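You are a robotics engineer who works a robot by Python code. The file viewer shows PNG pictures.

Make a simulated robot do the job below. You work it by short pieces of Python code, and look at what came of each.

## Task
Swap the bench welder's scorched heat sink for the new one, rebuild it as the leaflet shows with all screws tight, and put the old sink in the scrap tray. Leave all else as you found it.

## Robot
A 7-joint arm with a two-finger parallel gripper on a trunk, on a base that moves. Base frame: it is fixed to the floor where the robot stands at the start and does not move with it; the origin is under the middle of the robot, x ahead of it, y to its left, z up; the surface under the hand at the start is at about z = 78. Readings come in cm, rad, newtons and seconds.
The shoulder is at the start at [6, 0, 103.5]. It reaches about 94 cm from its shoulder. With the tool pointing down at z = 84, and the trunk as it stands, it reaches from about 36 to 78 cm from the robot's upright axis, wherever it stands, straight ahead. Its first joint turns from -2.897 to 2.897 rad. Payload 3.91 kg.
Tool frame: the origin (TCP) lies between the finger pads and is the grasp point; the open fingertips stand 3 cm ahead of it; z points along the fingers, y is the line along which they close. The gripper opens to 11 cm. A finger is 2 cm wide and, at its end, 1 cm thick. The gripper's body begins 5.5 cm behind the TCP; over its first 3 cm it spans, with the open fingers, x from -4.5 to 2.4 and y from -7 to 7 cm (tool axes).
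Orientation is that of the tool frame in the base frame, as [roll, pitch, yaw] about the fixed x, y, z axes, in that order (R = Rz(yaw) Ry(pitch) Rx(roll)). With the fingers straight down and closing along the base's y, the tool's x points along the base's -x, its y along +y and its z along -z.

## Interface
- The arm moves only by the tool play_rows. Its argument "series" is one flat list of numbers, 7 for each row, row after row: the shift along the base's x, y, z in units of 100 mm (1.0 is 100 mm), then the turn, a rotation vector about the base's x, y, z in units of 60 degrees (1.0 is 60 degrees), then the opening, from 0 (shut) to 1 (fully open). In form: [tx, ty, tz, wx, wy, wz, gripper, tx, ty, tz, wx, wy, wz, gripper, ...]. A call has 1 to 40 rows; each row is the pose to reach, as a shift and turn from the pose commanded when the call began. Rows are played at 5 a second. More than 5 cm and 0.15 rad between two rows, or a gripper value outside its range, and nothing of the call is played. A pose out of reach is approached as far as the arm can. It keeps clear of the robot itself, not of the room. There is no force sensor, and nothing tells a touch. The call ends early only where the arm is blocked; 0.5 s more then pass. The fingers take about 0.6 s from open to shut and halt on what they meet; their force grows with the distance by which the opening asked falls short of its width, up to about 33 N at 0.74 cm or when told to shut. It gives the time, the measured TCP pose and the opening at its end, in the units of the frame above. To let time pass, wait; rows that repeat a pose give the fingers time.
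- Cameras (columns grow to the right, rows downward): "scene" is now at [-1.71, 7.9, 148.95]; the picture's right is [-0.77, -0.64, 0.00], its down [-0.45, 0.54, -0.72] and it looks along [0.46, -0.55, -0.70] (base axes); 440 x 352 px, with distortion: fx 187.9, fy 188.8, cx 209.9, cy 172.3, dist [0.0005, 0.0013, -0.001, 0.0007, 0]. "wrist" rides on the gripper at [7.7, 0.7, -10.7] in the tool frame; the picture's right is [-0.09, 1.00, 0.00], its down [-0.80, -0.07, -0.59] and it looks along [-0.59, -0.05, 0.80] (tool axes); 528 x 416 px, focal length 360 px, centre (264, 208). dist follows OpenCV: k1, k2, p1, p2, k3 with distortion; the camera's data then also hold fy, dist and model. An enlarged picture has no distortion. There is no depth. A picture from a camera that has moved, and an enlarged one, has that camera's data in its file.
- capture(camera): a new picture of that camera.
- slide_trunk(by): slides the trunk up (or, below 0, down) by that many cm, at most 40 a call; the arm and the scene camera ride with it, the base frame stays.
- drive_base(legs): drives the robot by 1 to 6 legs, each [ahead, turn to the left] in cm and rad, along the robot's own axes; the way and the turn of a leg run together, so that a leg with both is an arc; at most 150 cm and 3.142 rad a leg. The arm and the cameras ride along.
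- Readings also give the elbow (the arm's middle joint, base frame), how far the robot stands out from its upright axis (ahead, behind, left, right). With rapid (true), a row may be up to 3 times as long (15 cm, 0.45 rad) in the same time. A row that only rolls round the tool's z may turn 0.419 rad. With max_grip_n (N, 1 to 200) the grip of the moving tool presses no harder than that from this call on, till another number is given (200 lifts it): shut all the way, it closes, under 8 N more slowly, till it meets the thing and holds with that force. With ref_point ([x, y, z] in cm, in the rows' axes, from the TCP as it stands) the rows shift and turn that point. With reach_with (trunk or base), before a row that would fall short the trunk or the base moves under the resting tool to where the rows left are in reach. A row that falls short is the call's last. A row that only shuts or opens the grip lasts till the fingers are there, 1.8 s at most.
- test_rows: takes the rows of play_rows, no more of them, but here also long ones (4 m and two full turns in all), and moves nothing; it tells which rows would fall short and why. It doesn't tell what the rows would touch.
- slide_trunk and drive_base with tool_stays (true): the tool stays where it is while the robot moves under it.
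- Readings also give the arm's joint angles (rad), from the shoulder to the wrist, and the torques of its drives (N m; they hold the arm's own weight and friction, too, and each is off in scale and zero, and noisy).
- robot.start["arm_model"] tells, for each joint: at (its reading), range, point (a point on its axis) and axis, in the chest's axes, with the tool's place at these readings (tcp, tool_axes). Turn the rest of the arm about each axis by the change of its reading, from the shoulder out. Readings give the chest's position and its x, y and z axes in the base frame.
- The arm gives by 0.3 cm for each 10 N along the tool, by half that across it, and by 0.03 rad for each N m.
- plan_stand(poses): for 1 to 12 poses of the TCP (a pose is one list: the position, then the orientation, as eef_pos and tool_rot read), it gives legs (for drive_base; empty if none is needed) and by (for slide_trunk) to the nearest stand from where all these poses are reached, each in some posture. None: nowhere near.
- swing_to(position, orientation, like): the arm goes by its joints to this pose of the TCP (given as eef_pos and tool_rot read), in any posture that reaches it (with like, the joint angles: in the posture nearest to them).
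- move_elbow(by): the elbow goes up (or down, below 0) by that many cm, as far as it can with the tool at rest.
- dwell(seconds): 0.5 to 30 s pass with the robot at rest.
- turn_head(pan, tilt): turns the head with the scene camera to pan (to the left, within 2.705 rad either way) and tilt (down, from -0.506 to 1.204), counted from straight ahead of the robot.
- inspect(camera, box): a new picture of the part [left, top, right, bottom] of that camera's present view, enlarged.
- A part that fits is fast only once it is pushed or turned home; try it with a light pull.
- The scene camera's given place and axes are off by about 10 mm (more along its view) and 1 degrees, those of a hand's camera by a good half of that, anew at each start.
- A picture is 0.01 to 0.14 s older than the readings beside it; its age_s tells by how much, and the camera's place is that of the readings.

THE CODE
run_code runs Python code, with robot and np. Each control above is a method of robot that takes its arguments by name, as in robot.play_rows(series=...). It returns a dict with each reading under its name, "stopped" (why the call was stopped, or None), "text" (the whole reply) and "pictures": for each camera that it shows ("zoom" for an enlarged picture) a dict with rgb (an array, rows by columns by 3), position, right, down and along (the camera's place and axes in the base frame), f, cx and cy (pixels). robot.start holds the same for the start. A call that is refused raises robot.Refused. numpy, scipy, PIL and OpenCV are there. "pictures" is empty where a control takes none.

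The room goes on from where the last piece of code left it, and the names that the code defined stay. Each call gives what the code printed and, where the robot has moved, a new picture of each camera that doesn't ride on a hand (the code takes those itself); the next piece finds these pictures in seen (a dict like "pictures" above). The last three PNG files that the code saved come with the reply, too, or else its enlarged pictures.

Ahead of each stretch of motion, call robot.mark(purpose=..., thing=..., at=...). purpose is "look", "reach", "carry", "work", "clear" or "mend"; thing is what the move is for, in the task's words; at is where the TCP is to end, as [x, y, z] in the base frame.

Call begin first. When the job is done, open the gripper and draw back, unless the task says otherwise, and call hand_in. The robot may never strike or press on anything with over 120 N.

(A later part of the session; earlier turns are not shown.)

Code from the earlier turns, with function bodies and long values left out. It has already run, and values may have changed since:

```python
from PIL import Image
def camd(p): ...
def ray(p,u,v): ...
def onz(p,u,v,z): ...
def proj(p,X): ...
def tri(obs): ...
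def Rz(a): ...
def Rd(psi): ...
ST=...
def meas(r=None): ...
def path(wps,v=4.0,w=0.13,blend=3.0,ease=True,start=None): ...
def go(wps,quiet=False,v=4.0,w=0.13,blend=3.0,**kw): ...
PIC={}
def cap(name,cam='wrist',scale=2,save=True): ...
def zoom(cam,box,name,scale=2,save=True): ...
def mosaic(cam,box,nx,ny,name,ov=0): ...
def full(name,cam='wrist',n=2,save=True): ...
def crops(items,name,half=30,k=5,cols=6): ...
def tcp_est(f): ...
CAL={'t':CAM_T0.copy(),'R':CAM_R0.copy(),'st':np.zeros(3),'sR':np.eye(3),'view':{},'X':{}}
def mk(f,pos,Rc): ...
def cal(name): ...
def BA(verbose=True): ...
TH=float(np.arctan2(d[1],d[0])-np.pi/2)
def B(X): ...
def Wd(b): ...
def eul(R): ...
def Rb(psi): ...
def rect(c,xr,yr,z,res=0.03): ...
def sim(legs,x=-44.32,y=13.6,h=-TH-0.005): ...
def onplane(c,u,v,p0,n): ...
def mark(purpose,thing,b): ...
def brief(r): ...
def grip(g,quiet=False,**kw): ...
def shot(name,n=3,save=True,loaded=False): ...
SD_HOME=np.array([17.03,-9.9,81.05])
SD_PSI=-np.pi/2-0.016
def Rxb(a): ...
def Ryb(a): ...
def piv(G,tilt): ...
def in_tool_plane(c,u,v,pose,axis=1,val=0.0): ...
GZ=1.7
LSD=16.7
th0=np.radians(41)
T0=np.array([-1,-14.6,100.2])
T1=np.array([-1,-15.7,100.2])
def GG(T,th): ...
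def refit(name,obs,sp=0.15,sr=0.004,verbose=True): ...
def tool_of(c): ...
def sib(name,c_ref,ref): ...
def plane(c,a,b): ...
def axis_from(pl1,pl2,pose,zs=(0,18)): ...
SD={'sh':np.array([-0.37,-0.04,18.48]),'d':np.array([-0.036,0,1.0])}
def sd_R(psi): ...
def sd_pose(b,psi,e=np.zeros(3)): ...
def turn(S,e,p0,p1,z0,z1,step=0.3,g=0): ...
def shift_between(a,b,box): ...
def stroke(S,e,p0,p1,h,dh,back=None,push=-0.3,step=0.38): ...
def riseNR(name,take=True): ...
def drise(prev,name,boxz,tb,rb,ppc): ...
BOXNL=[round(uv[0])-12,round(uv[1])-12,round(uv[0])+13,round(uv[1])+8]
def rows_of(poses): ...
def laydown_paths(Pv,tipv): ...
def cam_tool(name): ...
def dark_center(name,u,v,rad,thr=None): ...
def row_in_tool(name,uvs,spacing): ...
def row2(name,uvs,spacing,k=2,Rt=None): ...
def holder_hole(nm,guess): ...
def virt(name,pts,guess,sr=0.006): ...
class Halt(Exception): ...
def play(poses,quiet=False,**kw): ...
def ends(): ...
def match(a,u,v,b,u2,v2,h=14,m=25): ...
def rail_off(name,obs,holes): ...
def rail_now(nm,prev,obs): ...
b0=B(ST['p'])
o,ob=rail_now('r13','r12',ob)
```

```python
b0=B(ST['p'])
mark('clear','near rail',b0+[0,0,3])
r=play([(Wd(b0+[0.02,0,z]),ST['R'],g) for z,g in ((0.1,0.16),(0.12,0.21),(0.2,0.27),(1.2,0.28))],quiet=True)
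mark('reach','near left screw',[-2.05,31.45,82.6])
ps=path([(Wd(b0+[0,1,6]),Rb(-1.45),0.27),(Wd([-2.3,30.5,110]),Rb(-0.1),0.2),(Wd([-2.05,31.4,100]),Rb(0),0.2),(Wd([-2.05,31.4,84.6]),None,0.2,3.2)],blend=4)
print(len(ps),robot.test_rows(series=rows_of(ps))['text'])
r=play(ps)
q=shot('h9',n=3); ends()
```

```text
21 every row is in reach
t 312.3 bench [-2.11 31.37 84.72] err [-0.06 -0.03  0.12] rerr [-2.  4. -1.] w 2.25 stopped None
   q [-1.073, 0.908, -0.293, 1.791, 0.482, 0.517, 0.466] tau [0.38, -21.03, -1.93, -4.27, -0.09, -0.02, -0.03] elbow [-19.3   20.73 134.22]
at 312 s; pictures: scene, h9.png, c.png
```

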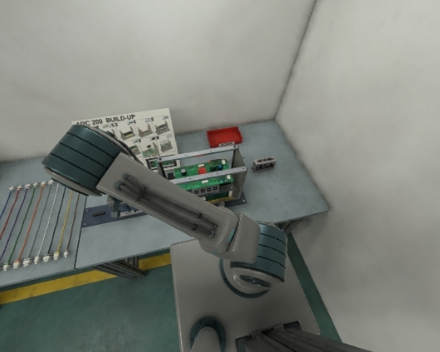

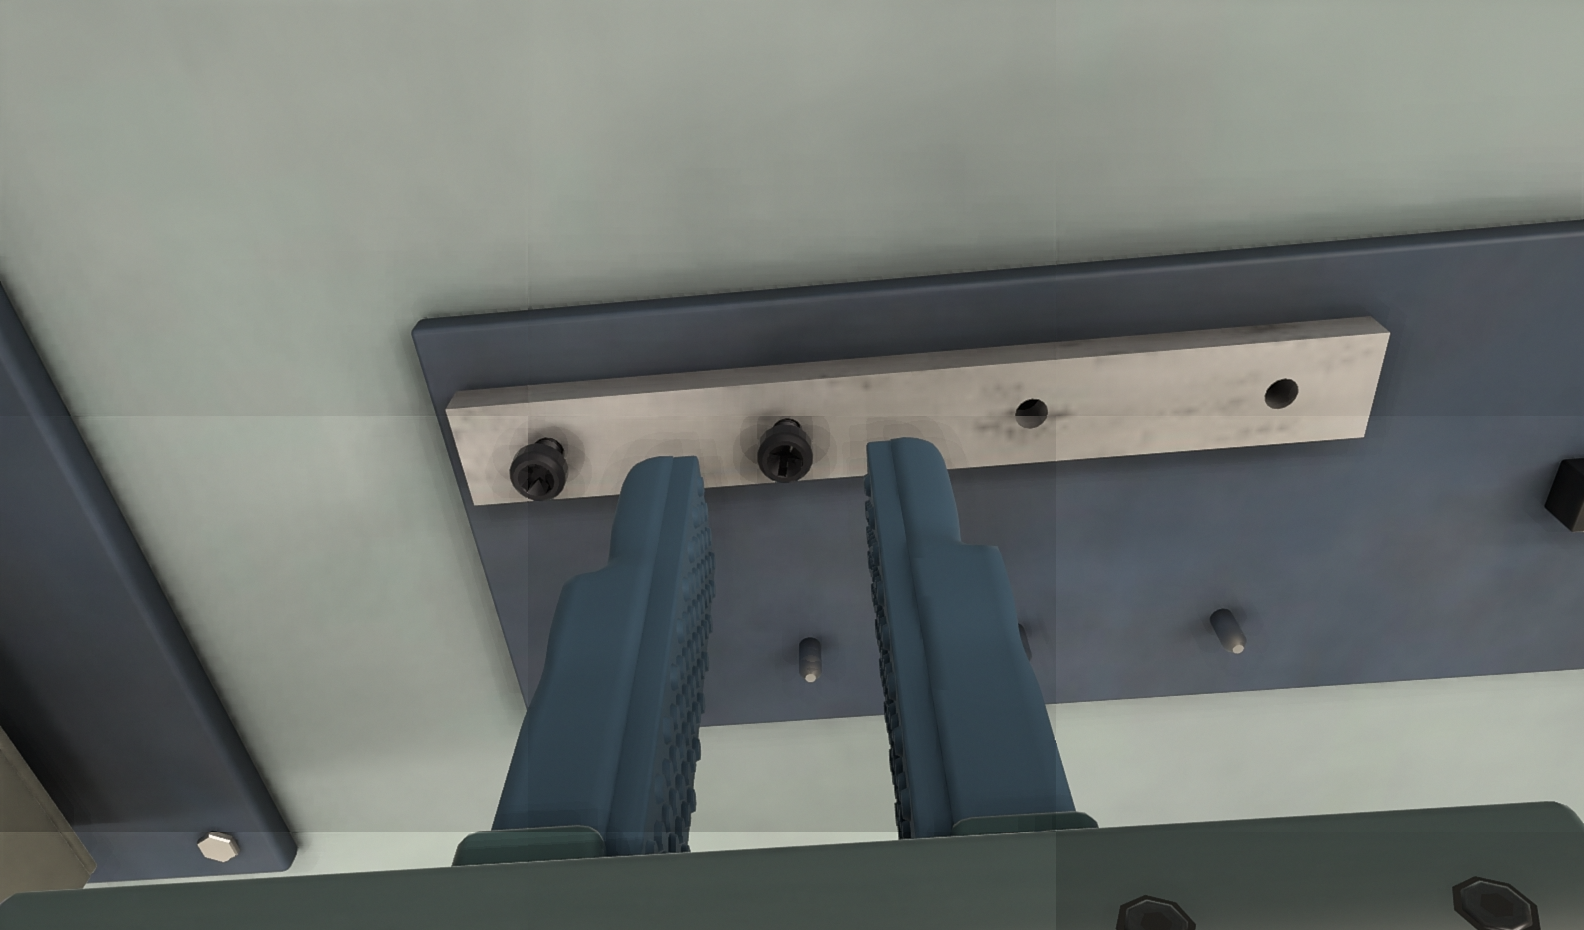

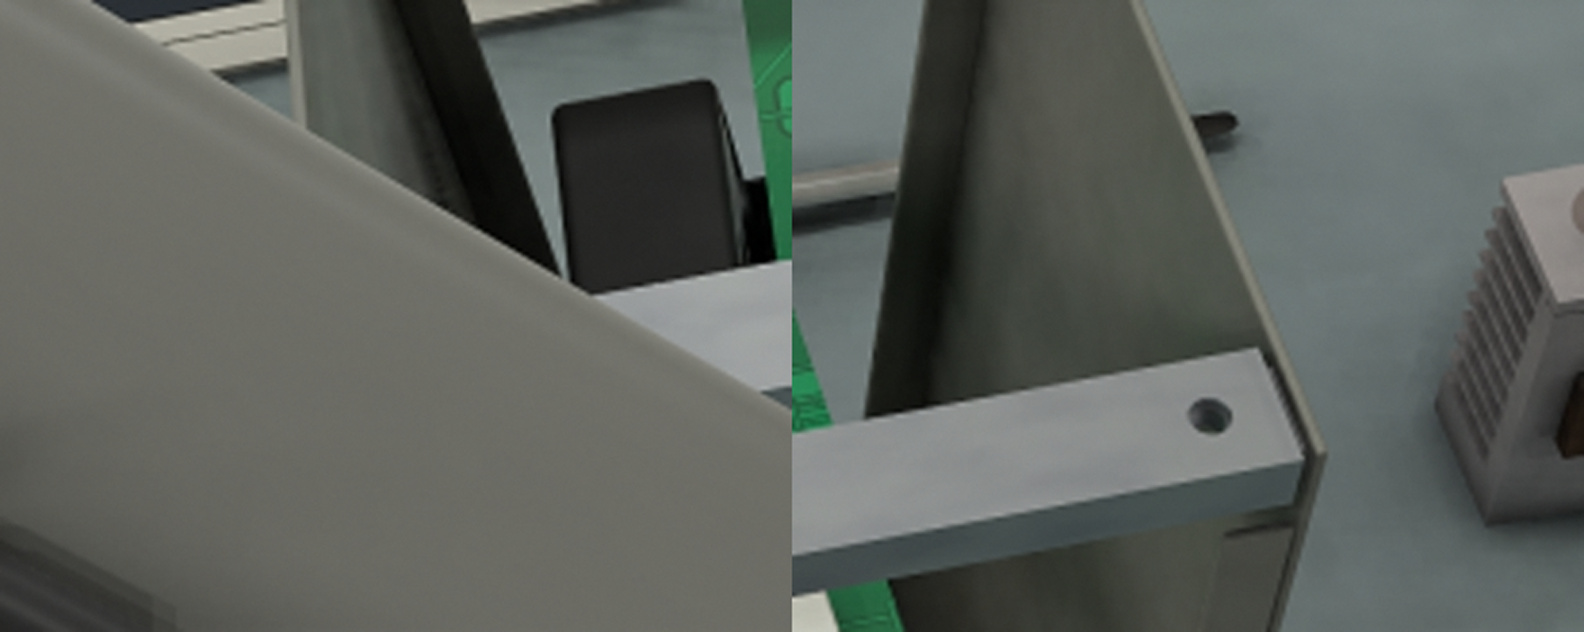

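```python
Pt=row2('h9',[(1031.5,413.3),(1281.5,393.5)],4.0,k=1); H=2*Pt[0]-Pt[1]; print('hole in tool',H,'head',onz(cam_tool('h9'),785,463,H[2]-1.0))
b0=B(ST['p']); tgt=b0+[-H[0],H[1],-(H[2]-3.46)]; print(tgt); assert abs(tgt[2]-82.55)<0.35
r=go([(Wd(tgt+[0,0,0.7]),None,0.18,1.0),(Wd(tgt),None,0.15,0.6)],blend=0.3)
r=grip(0,max_grip_n=15)
H=holder_hole('h7y',[(86,253),(323,235)]); HPICK=H
p=zoom('wrist',[228,135,298,190],'h10z',1.5); p['cam']='wrist'
assert 0.6<r['gripper_width']<1.0
mark('carry','near left screw',[-5.5,14.7,105.9])
r=go([(Wd(tgt+[0,0,0.9]),None,0,0.5),(Wd(tgt+[0,0,3.0]),None,0,1.4)],blend=0)
p=zoom('wrist',[228,135,298,190],'h11z',1.5); p['cam']='wrist'
```

```text
hole in tool [-0.14 -0.02  5.65] head [-0.16 -0.06  4.65]
[-1.91 31.38 82.41]
t 313.6 bench [-1.85 31.48 82.39] err [ 0.06  0.09 -0.02] rerr [-2.  4. -1.] w 1.75 stopped None
   q [-1.052, 0.958, -0.271, 1.768, 0.49, 0.485, 0.456] tau [0.61, -21.01, -1.71, -4.61, -0.01, -0.02, -0.05] elbow [-18.11  21.28 132.31]
t 314.3 bench [-1.85 31.48 82.37] err [ 0.06  0.09 -0.04] rerr [-2.  4. -1.] w 0.79 stopped None
   q [-1.052, 0.958, -0.271, 1.768, 0.49, 0.487, 0.456] tau [-0.31, -20.49, -2.08, -4.57, -0.09, 0.11, 0.04] elbow [-18.11  21.28 132.31]
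hole in tool [0.13 0.03 3.34]
t 315.8 bench [-1.76 31.47 85.55] err [0.15 0.09 0.14] rerr [-2.  4. -1.] w 0.78 stopped None
   q [-1.073, 0.894, -0.298, 1.789, 0.468, 0.534, 0.475] tau [-0.14, -20.08, -2.24, -4.75, -0.13, 0.16, 0.01] elbow [-19.31  20.62 134.15]
at 316 s; pictures: scene, h10z.png, h11z.png
```

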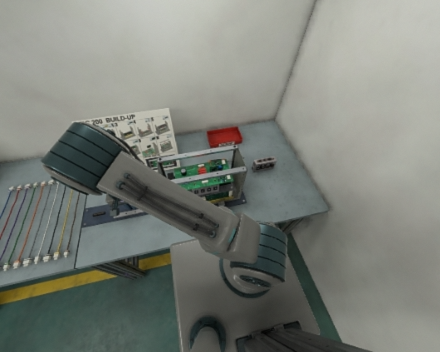

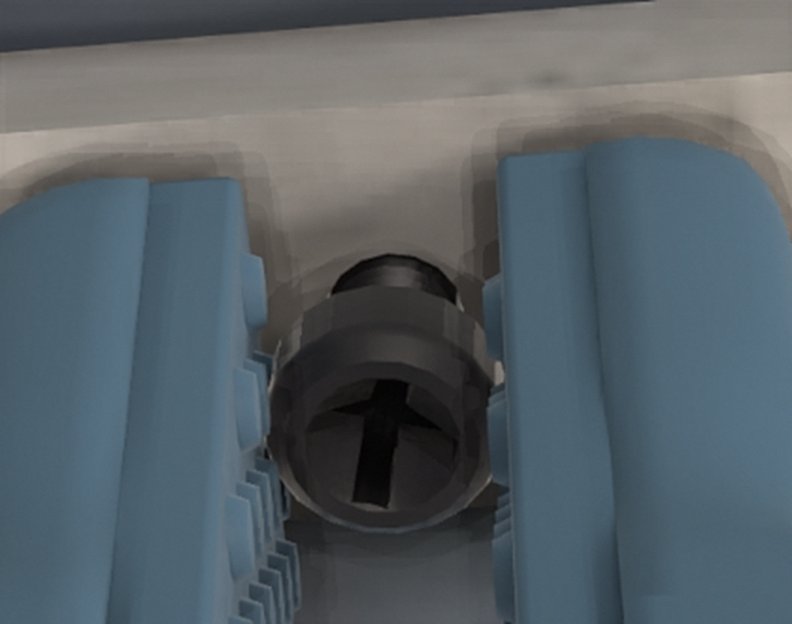

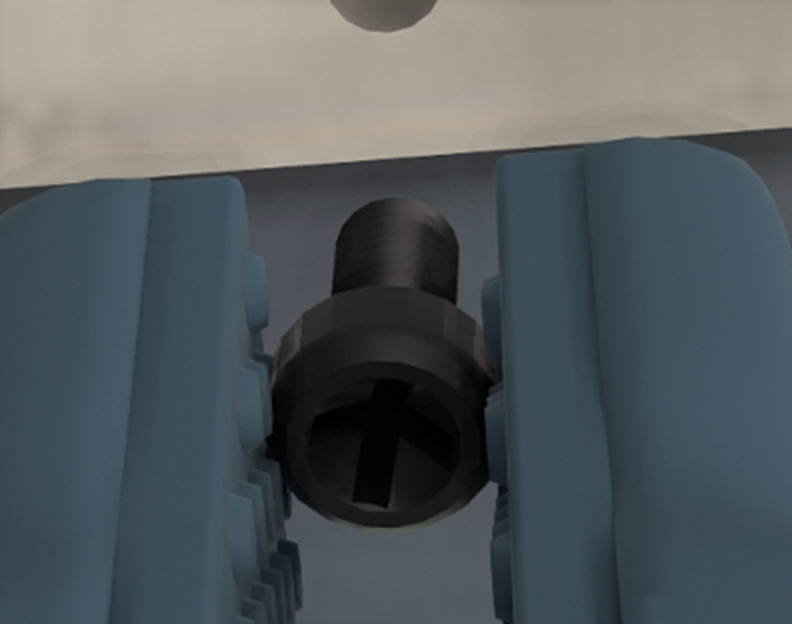

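```python
TIP=onz(cam_tool('h11z'),397/1.5,253/1.5,3.75); print('tip',TIP)
r=go([(Wd([-2,31,109.5]),None,0),(Wd([-5.35,14.7,110.3]),None,0,3.5),(Wd([-5.4,14.65,106.8]),None,0,1.3)],blend=3.5)
q=shot('i1',n=3); p=zoom('wrist',[228,135,298,190],'i1z',1.5); p['cam']='wrist'
```

```text
tip [0.17 0.04 3.75]
t 319.2 bench [ -5.27  14.63 106.93] err [ 0.13 -0.02  0.13] rerr [-4.  4. -1.] w 0.78 stopped None
   q [-1.122, 0.202, -0.552, 2.211, 0.152, 0.768, 0.473] tau [-0.26, -9.8, -0.41, -6.79, 0.06, 0.01, 0.03] elbow [-28.8    1.94 150.05]
at 319 s; pictures: scene, i1.png, i1z.png
```

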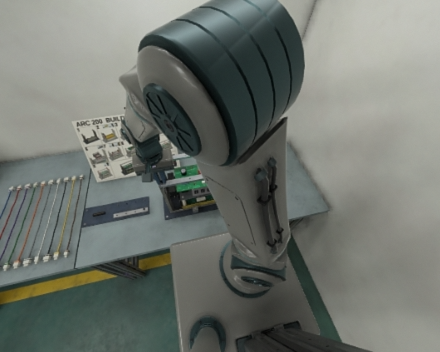

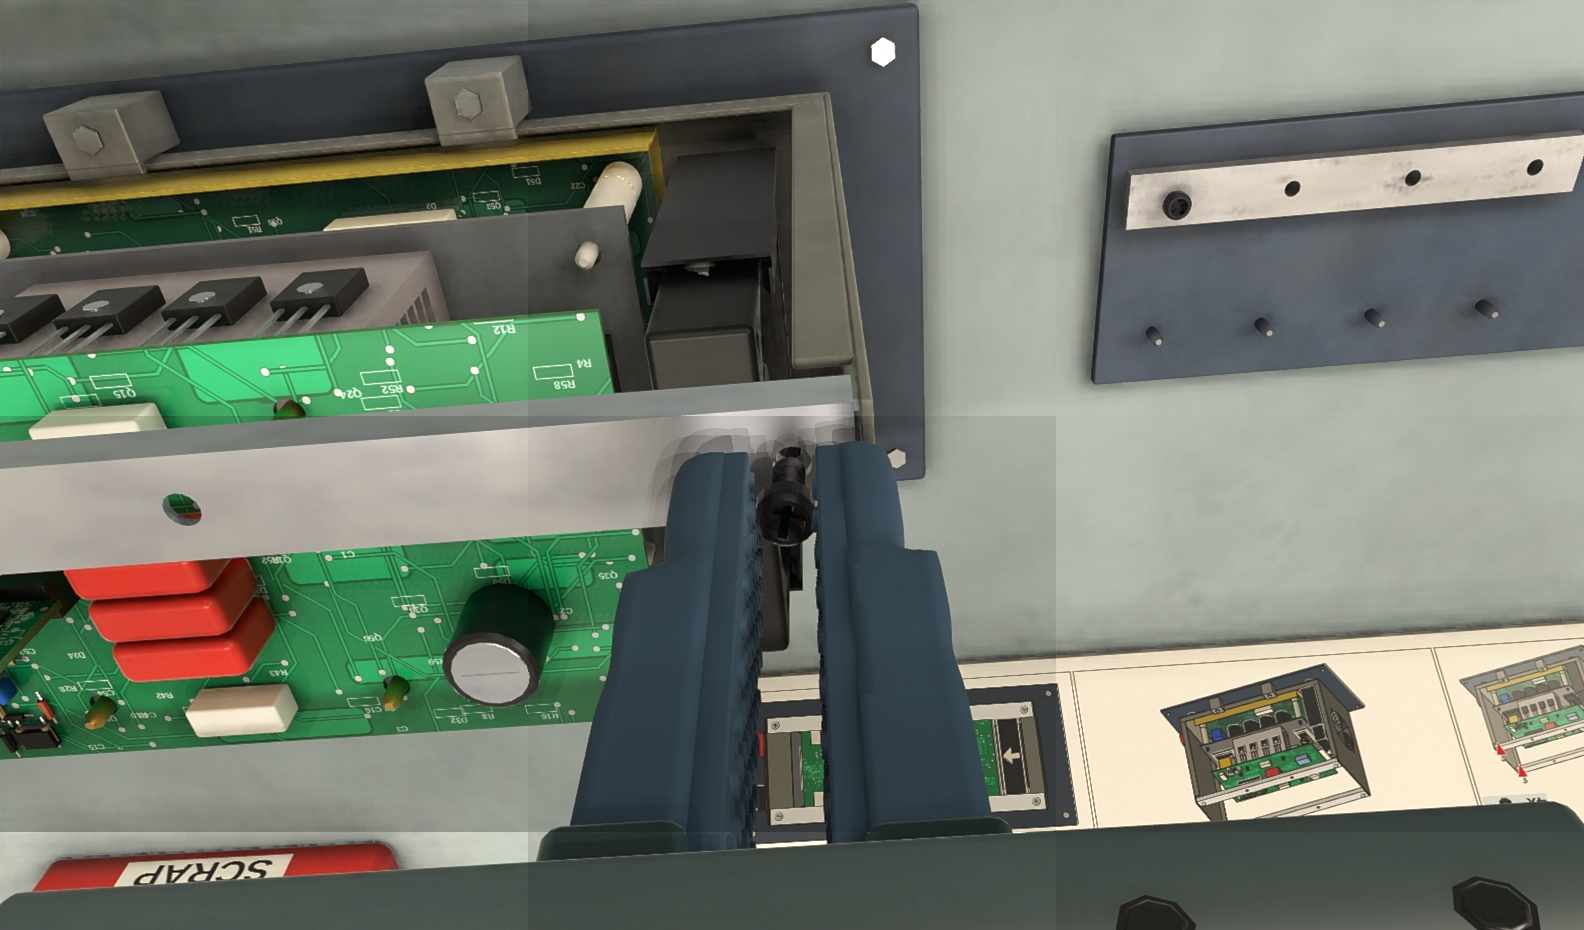

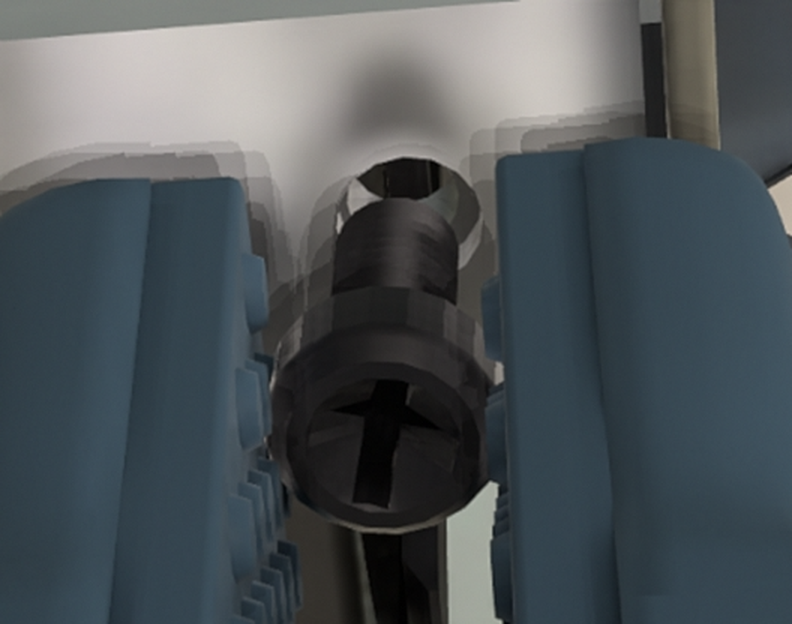

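```python
def conv(a,u,v,b): return ((u-PIC[a]['cx'])/PIC[a]['f']*PIC[b]['f']+PIC[b]['cx'],(v-PIC[a]['cy'])/PIC[a]['f']*PIC[b]['f']+PIC[b]['cy'])
np.set_printoptions(precision=3)
Pt=row2('i1',[conv('i1z',409.5/1.5,221/1.5,'i1'),(182,509.3)],9.71,k=1); print(Pt,'tip',TIP)
obs=[('holeN1',182,509.3),('boltNL',883,52),('clampR',87,141),('clampL',468,103),('h2',1292,188),('h4',1535,167),('boltFL',897,458),([-5.5,14.68,102.6],)+conv('i1z',409.5/1.5,221/1.5,'i1')]
cw=refit('i1',obs,sp=0.15,sr=0.004); pose=tool_of(cw); print(B(pose[0]),pose[1].T@(Wd([-5.5,14.68,102.6])-pose[0]))
np.set_printoptions(precision=2)
```

```text
[[ 0.038  0.076  4.248]
 [ 0.033 -9.634  4.283]] tip [0.168 0.037 3.75 ]
i1 refit [-0.07 -0.06  0.02] [2.2 0.9 0.3] res [1.7 1.2 1.6 2.8 0.8 0.7 1.  1. ]
[ -5.433  14.584 106.831] [0.05  0.092 4.231]
at 319 s; pictures: none, as the robot has not moved
```

```python
def hole_now(nm,prev,uv,spacing,sgn):
    """rail end hole in the tool frame from the neighbouring hole's image and the pose"""
    q=shot(nm,n=3,save=False); m=match(prev,*uv,nm,*uv,h=26,m=30); return m
b0=B(ST['p'])
r=play([(Wd(b0+[0.11,0.035,-z]),ST['R'],0) for z in (0.15,0.36)])
p=zoom('wrist',[228,135,298,190],'i2z',1.5); p['cam']='wrist'
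m=hole_now('i2','i1',(182,509),9.71,1); print(m)
```

```text
t 319.9 bench [ -5.27  14.78 106.47] err [0.02 0.1  0.03] rerr [-4.  4.  1.] w 0.78 stopped None
   q [-1.117, 0.215, -0.548, 2.211, 0.161, 0.757, 0.464] tau [0.21, -10.76, -0.67, -6.2, -0.04, 0.05, 0.02] elbow [-28.75   2.33 149.59]
(158.25, 513.75, 0.98)
at 320 s; pictures: scene, i2z.png
```

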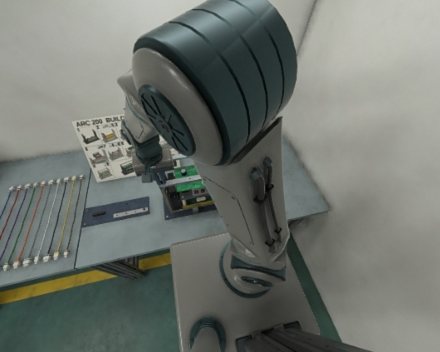

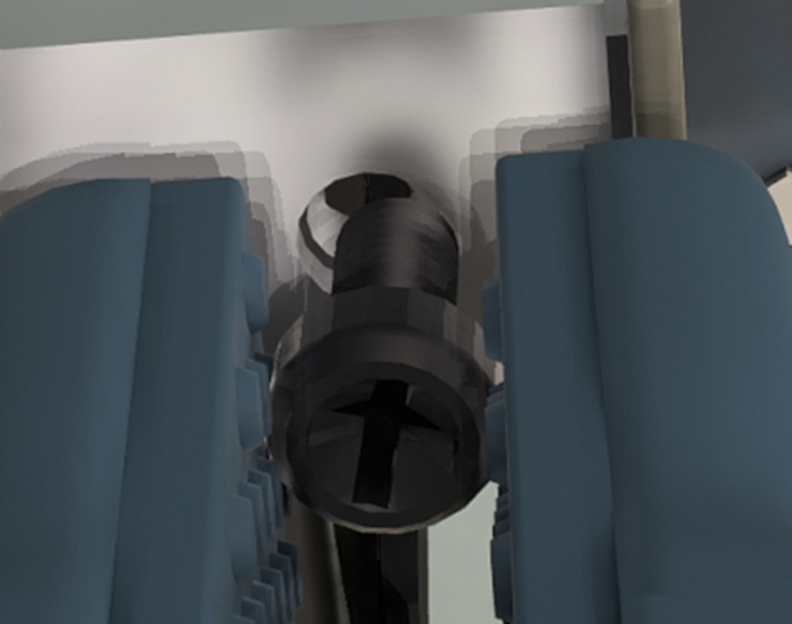

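```python
Pt=row2('i2',[conv('i2z',373/1.5,239/1.5,'i2'),(m[0],m[1]+0.3)],9.71,k=1); print(np.round(Pt[0]-TIP,3))
b0=B(ST['p'])
r=play([(Wd(b0+[0.0,-0.08,-0.04]),ST['R'],0)])
p=zoom('wrist',[228,135,298,190],'i3z',1.5); p['cam']='wrist'
m=hole_now('i3','i2',(158,514),9.71,1); print(m)
```

```text
[ 0.01 -0.1   0.12]
t 320.4 bench [ -5.29  14.71 106.34] err [-0.    0.11 -0.06] rerr [-2.  4.  1.] w 0.78 stopped None
   q [-1.117, 0.213, -0.548, 2.213, 0.161, 0.757, 0.464] tau [0.39, -11.03, -1.0, -6.12, -0.04, -0.01, -0.05] elbow [-28.95   2.18 149.86]
(165.0, 516.25, 0.99)
at 320 s; pictures: scene, i3z.png
```

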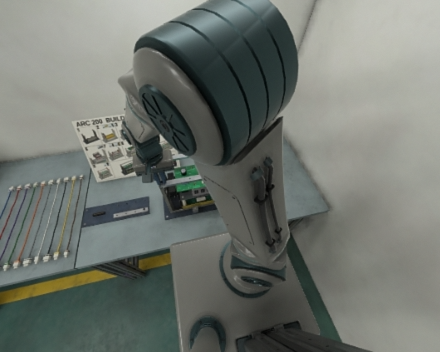

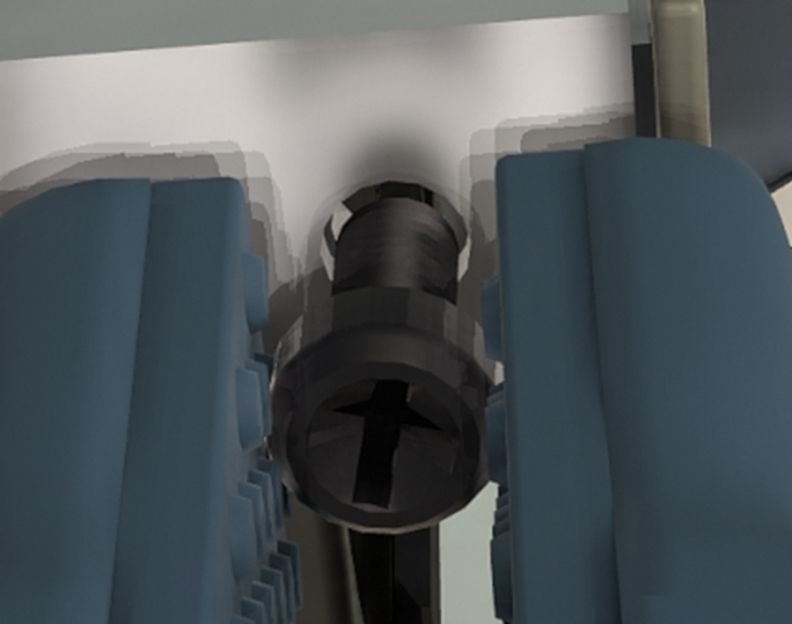

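```python
b0=B(ST['p'])
r=play([(Wd(b0+[0.0,0,-z]),ST['R'],0) for z in (0.15,0.35,0.55,0.72)])
p=zoom('wrist',[228,135,298,190],'i4z',1.5); p['cam']='wrist'
m=hole_now('i4','i3',(160,527),9.71,1); print(m)
q=PIC['i4']; Image.fromarray(q['rgb']).save('i4.png')
```

```text
t 321.4 bench [ -5.34  14.73 105.82] err [-0.05  0.12  0.14] rerr [-2.  6.  1.] w 0.78 stopped None
   q [-1.147, 0.232, -0.586, 2.217, 0.19, 0.745, 0.433] tau [1.14, -8.87, -1.12, -5.79, -0.19, -0.56, -0.05] elbow [-28.83   3.04 149.61]
(142.0, 546.0, 0.97)
at 321 s; pictures: scene, i4z.png, i4.png
```

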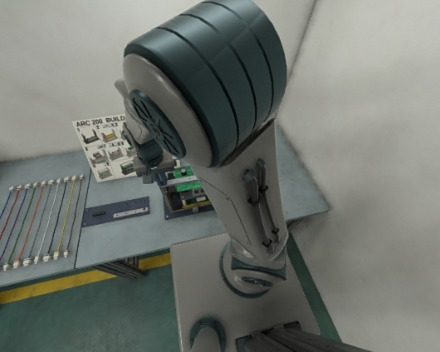

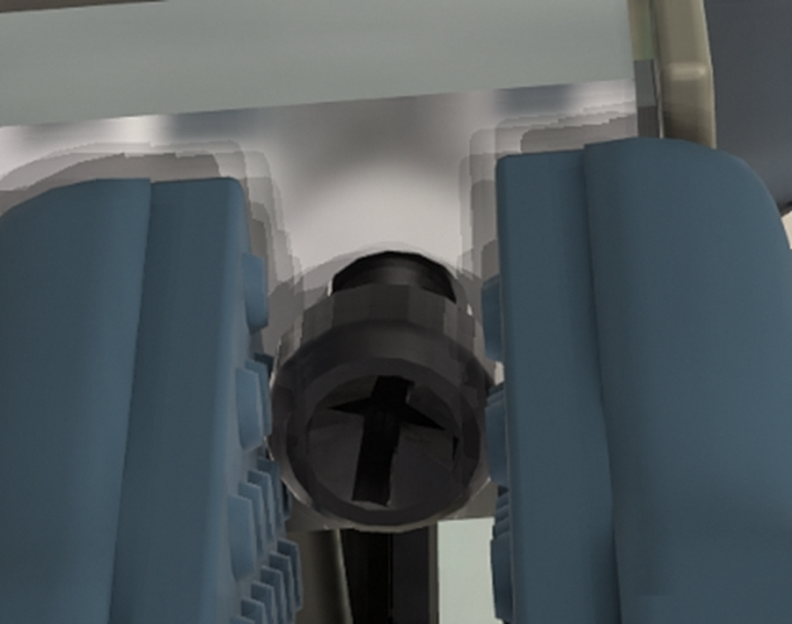

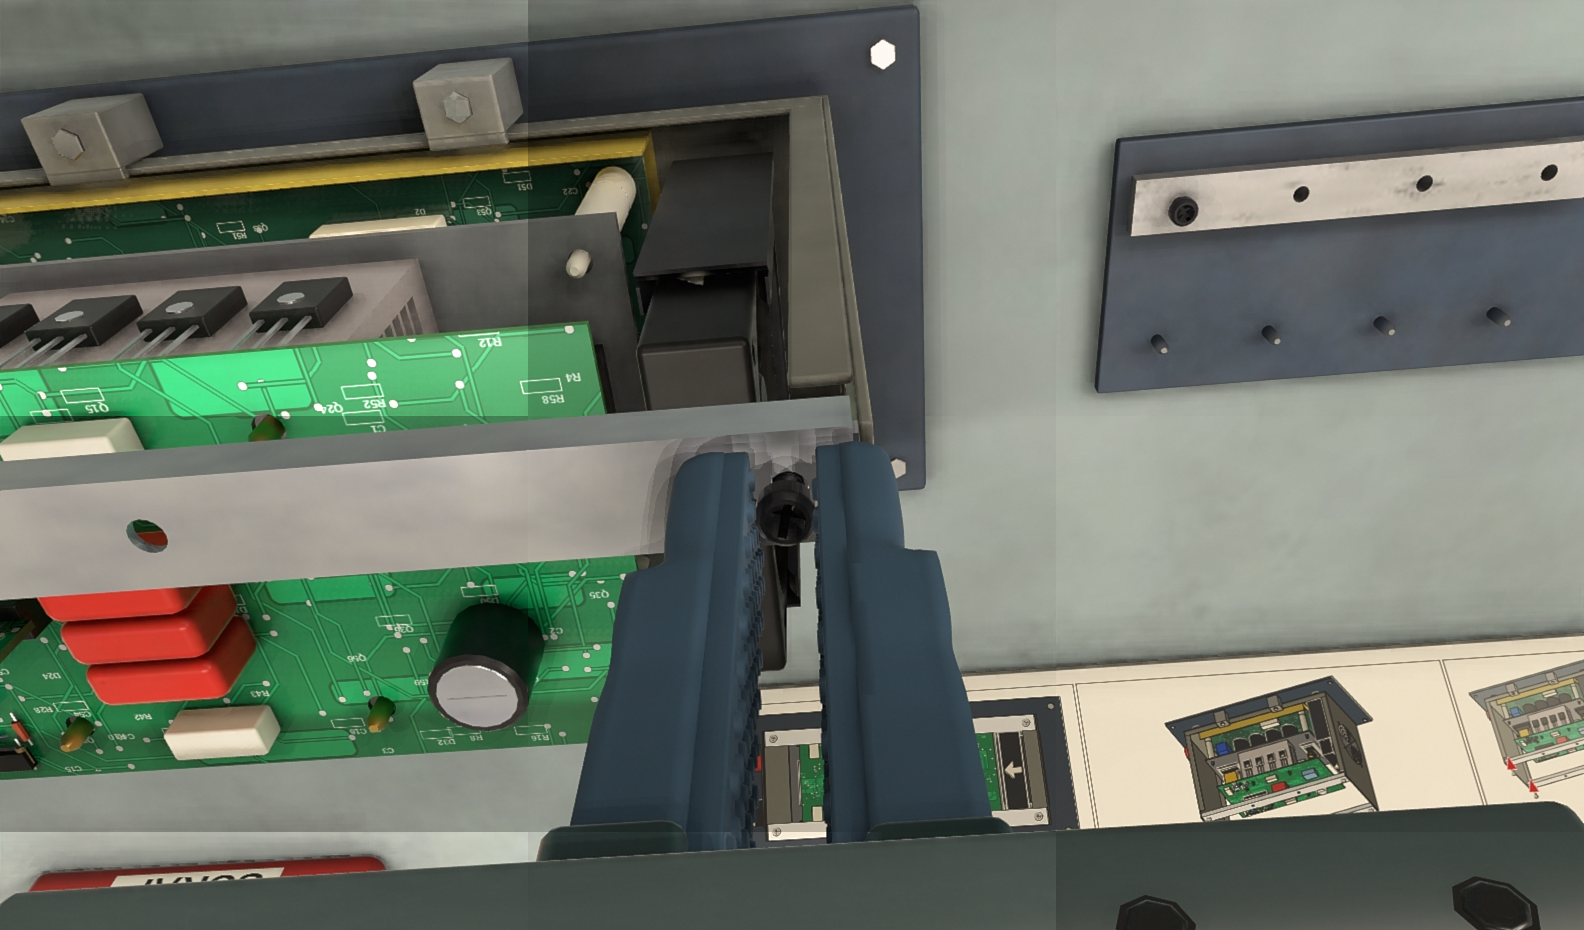

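```python
def finger_turn(off,p1,dz,shift=(0,0,0),step=0.3,p0=0.0):
    Sx=ST['p']+ST['R']@np.array([off[0],off[1],0]); n=int(np.ceil(abs(p1-p0)/step))+1; out=[]
    for k in range(1,n+1):
        t=k/n; e_=1/n; D=1-e_; x=(t*t/(2*e_) if t<e_ else (D-(1-t)**2/(2*e_) if t>1-e_ else t-e_/2))/D
        R=Rb(p0+(p1-p0)*x); out.append((Sx+Rz(TH)@np.array(shift)*min(1,k/1.0)+[0,0,dz*x]-R@np.array([off[0],off[1],0]),R,0))
    return out
mark('work','near left screw',B(ST['p']))
r=play(finger_turn((0.16,0.02),-2.1,-0.03,shift=(-0.06,-0.03,0.0)),rapid=True)
p=zoom('wrist',[228,135,298,190],'i5z',1.5); p['cam']='wrist'
b0=B(ST['p'])
mark('clear','near left screw',b0+[0,0,2])
r=play([(Wd(b0+[0,0,z]),ST['R'],g) for z,g in ((0.08,0.06),(0.12,0.16),(0.4,0.19),(1.3,0.2),(2.0,0.2))])
p=zoom('wrist',[228,115,298,170],'i6z',1.5); p['cam']='wrist'
p=zoom('scene',BOXNL,'t8',2); p['cam']='scene'
```

```text
t 323.6 bench [ -5.68  14.26 105.77] err [-0.07 -0.21  0.12] rerr [1. 4. 7.] w 0.85 stopped None
   q [-1.531, 0.332, -1.042, 2.238, 0.415, 0.78, 2.304] tau [-0.1, -8.73, -2.31, -8.24, 0.76, -1.46, 0.36] elbow [-31.87   7.04 148.53]
t 325.5 bench [ -5.37  14.53 107.69] err [0.24 0.06 0.04] rerr [ 4. -3.  1.] w 2.15 stopped None
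   q [-1.58, 0.293, -1.086, 2.211, 0.361, 0.819, 2.363] tau [0.71, -8.17, -1.8, -6.68, -0.01, 0.02, -0.05] elbow [-32.39   5.81 149.25]
at 326 s; pictures: scene, i5z.png, i6z.png, t8.png
```

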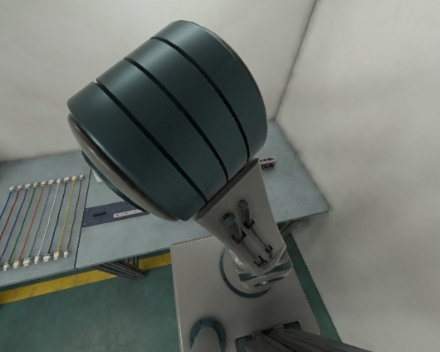

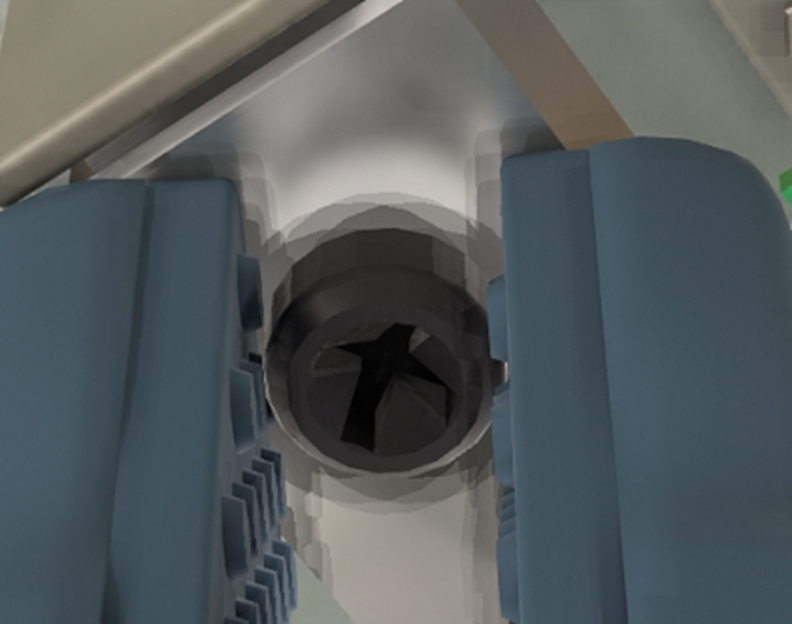

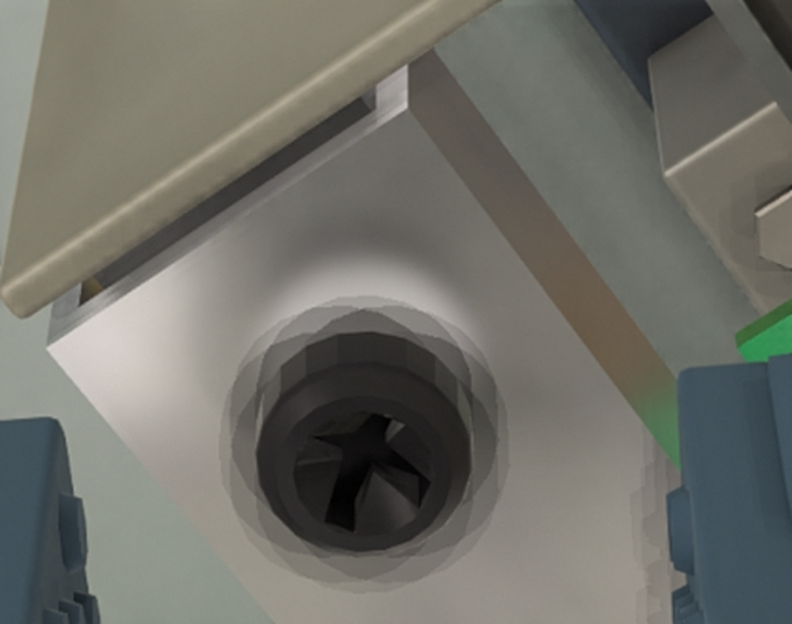

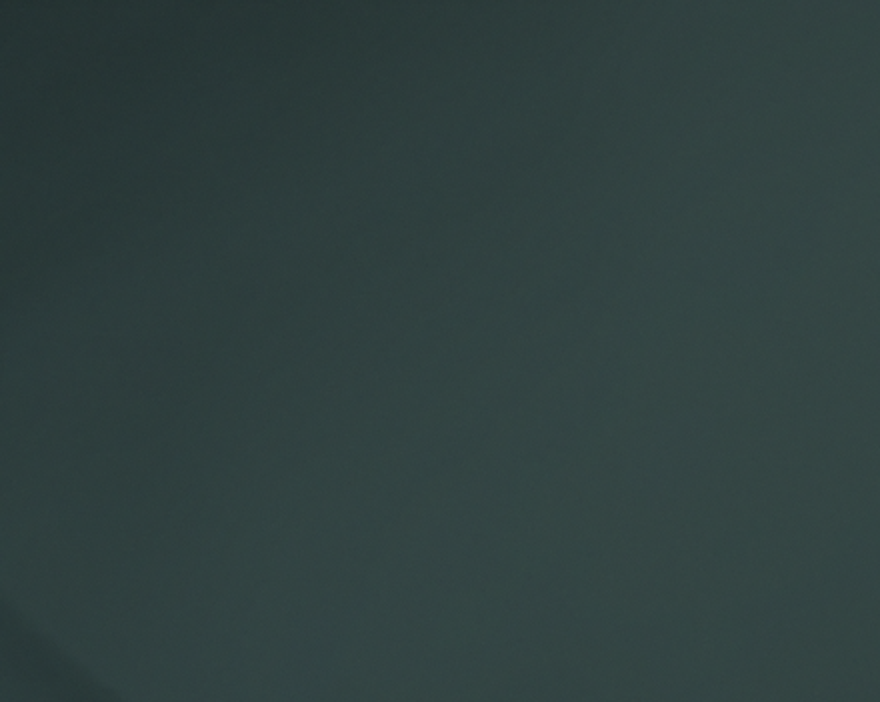

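```python
print(B(ST['p']), ST['g'])
print(SD)
print(CAL['X'])
```

```text
[ -5.61  14.47 107.65] 0.2
{'sh': array([-0.56, -0.02, 18.41]), 'd': array([-0.05,  0.  ,  1.  ])}
{'holeN1': array([ 34.56, -19.65, 102.6 ]), 'holeN2': array([ 31.62, -29.19, 102.59]), 'holeF1': array([ 45.04, -22.89, 102.59]), 'holeF2': array([ 42.11, -32.43, 102.59]), 'scrNR': array([ 28.79, -38.44, 102.96]), 'scrNL': array([ 37.41, -10.37, 102.96]), 'scrFR': array([ 39.24, -41.63, 102.97]), 'scrFL': array([ 47.92, -13.59, 102.97]), 'brdNR': array([ 29.57, -35.51,  95.52]), 'brdNL': array([ 36.09, -14.15,  95.5 ]), 'brdFR': array([ 40.24, -38.8 ,  95.51]), 'brdFL': array([ 46.8 , -17.46,  95.5 ]), 'cap': array([ 42.29, -19.92,  97.7 ]), 'sdhole': array([ 52.7 , -38.3 ,  80.96]), 'boltNL': array([36.58, -6.89, 78.85]), 'boltFL': array([ 50.48, -11.13,  78.85]), 'boltNR': array([ 26.14, -40.83,  78.84]), 'clampL': array([ 32.81, -19.07,  81.59]), 'clampR': array([ 29.24, -30.55,  81.59]), 'h1': array([44.47,  0.8 , 79.18]), 'h2': array([45.62,  4.61, 79.18]), 'h3': array([46.83,  8.42, 79.18]), 'h4': array([48.02, 12.25, 79.18]), 'hb1': array([51.14, 25.56, 78.96]), 'hb2': array([57.36, 23.68, 78.96]), 'cardTR': array([ 35.79, -34.37,  99.85]), 'cardTL': array([ 37.39, -29.12,  99.86]), 'deckNR': array([ 29.09, -36.69,  88.09]), 'deckNL': array([ 35.88, -14.45,  88.1 ]), 'boltFR': array([ 40.1 , -45.12,  78.85]), 'clampFR': array([ 43.33, -34.89,  81.59]), 'sdtip': array([ 46.67, -56.23,  78.5 ]), 'nsB1': array([ 42.53, -61.08,  77.88]), 'nsB2': array([ 52.68, -65.56,  77.58]), 'nsPin1': array([ 43.39, -62.66,  85.65]), 'nsPin2': array([ 50.84, -65.84,  85.45]), 'nsT_NR': array([ 41.51, -63.68,  84.74]), 'nsT_FR': array([ 51.59, -67.81,  84.76]), 'nsT_FL': array([ 52.59, -65.16,  84.6 ]), 'pinNL':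 array([ 35.62, -21.59,  96.21]), 'pinNR': array([ 33.27, -29.17,  96.27]), 'osBR': array([ 31.61, -30.25,  88.65]), 'osBL': array([ 35.04, -19.73,  88.26])}
at 326 s; pictures: none, as the robot has not moved
```

```python
print(SD_HOME,SD_PSI,GZ,LSD,th0,T0,T1)
print(list(PIC.keys()))
shot('x0')
```

```text
[17.03 -9.9  81.05] -1.5867963267948966 1.7 16.7 0.7155849933176751 [ -1.  -14.6 100.2] [ -1.  -15.7 100.2]
['w0', 'z1', 'w1', 's1', 'leaf', 'weld', 'wa', 'wb', 'wc', 'hold', 'right', 'leaf6', 'f1', 'f2', 'f3', 'sd', 'sdtip', 'base', 'back', 'f4', 's4', 'g1', 'g2', 'g3', 's5', 'g4', 's6', 's7', 'g4z', 'g5', 's8', 'g5z', 's9', 's10', 'g6z', 's11', 'g7z', 's12', 'g8z', 's13', 's14', 'tmp', 's15', 's16', 'g9z', 'g9', 'sc', 't0', 't1', 't2', 't3', 't4', 't5', 't6', 't7', 'g10', 'g11', 'g12', 'g12z', 'g13', 'g13z', 'g14z', 'g14', 'g15z', 's20', 'h1', 'h1z', 'h2z', 'h2', 'h2y', 'h3z', 'h3y', 'h4', 'h4z', 'g16', 'g16z', 'g17', 'g17z', 'g18z', 'h5z', 'h5y', 'h6y', 'h7y', 'h8', 'h8z', 'r1', 'r2', 'r3', 'rsR', 'rsL', 'r4', 'tR', 'tL', 'r5', 'r6', 'b1', 'b2', 'b3', 'bs0', 'b4', 'b5', 'b6', 'bs1', 'b7', 'in0', 'b8', 'k1', 'k2', 'ks0', 'k3', 'ks1', 'k4', 'ks2', 'k5', 'n1', 'n2', 'n3', 'ks3', 'n4', 'ks4', 'n5', 'b9', 'ks5', 'b10', 'b11', 'bs2', 'b12', 'b13', 'r7', 'in1', 'r8', 'railchk', 'r9', 'r10', 'r11', 'r12', 'r13', 'h9', 'h10z', 'h11z', 'i1', 'i1z', 'i2z', 'i2', 'i3z', 'i3', 'i4z', 'i4', 'i5z', 'i6z', 't8']
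at 326 s; pictures: x0.png
```

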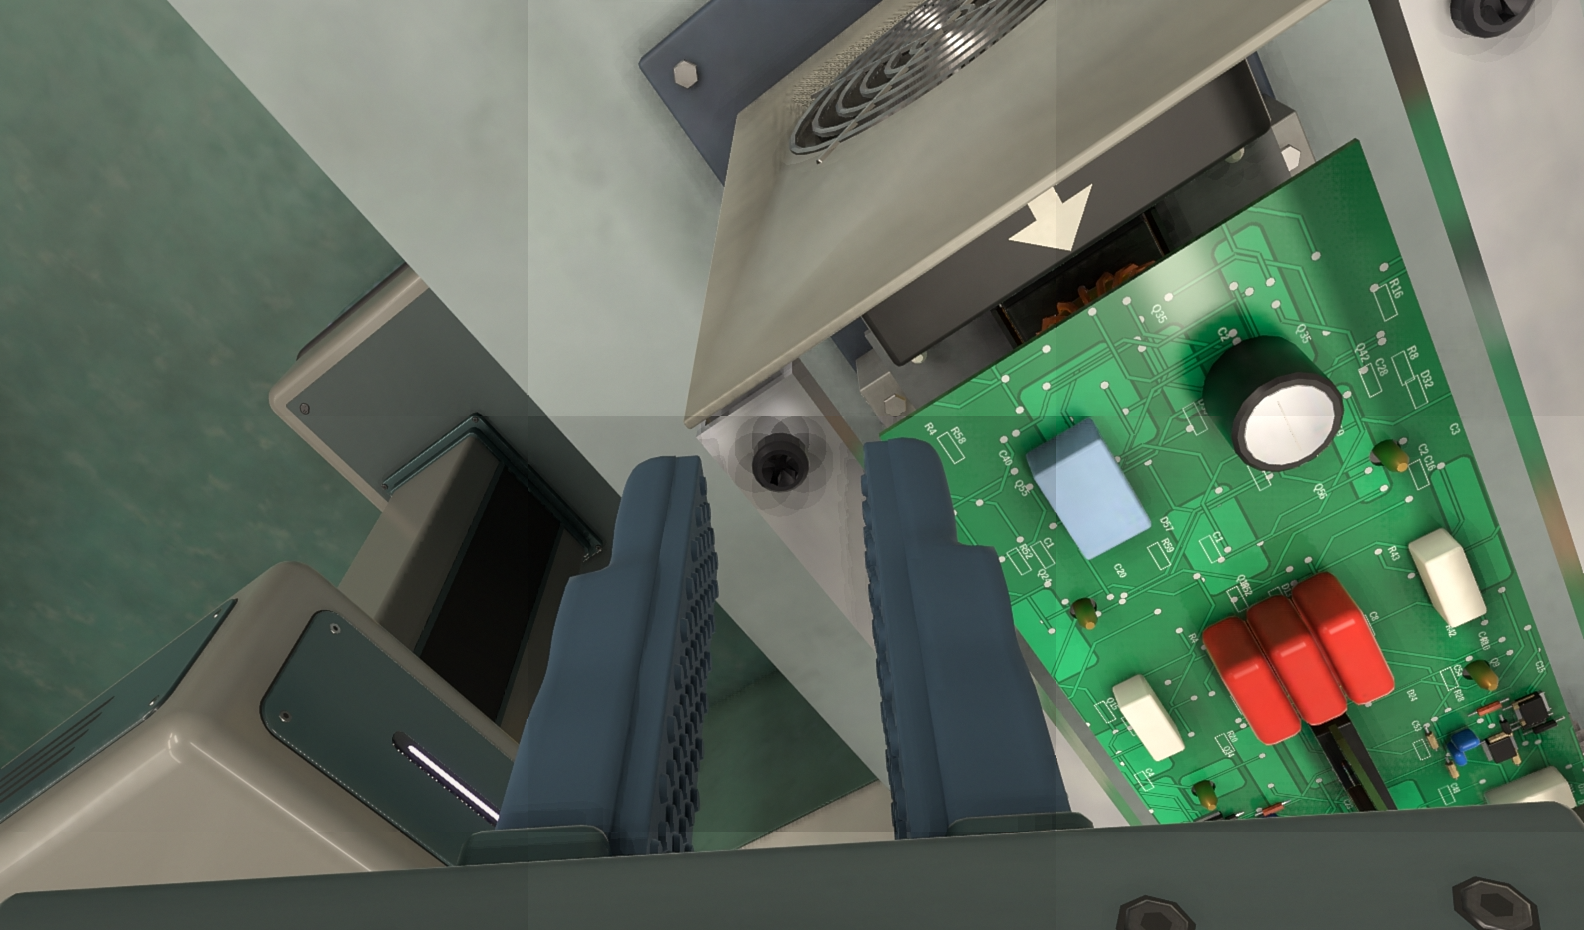

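```python
mark('reach','rail screw in the holder',[-2.05,27.46,82.45])
r=go([(Wd([-5.6,14.8,111]),None,0.2,3),(Wd([-2.6,27.3,109]),Rb(-0.5),0.2),(Wd([-2.05,27.46,95]),Rb(0),0.2),(Wd([-2.05,27.46,84.6]),Rb(0),0.2,3)],blend=4,w=0.14)
ends()
shot('x1')
p=zoom('wrist',[320,110,528,170],'x1z',2); p['cam']='wrist'
```

```text
t 330.3 bench [-1.91 27.72 84.8 ] err [0.14 0.26 0.2 ] rerr [-2.  4. -1.] w 2.15 stopped None
   q [-1.0, 0.866, -0.258, 1.89, 0.464, 0.45, 0.408] tau [0.4, -20.52, -1.61, -3.85, 0.01, -0.02, -0.04] elbow [-17.78  19.18 135.19]
at 330 s; pictures: scene, c.png, x1.png, x1z.png
```

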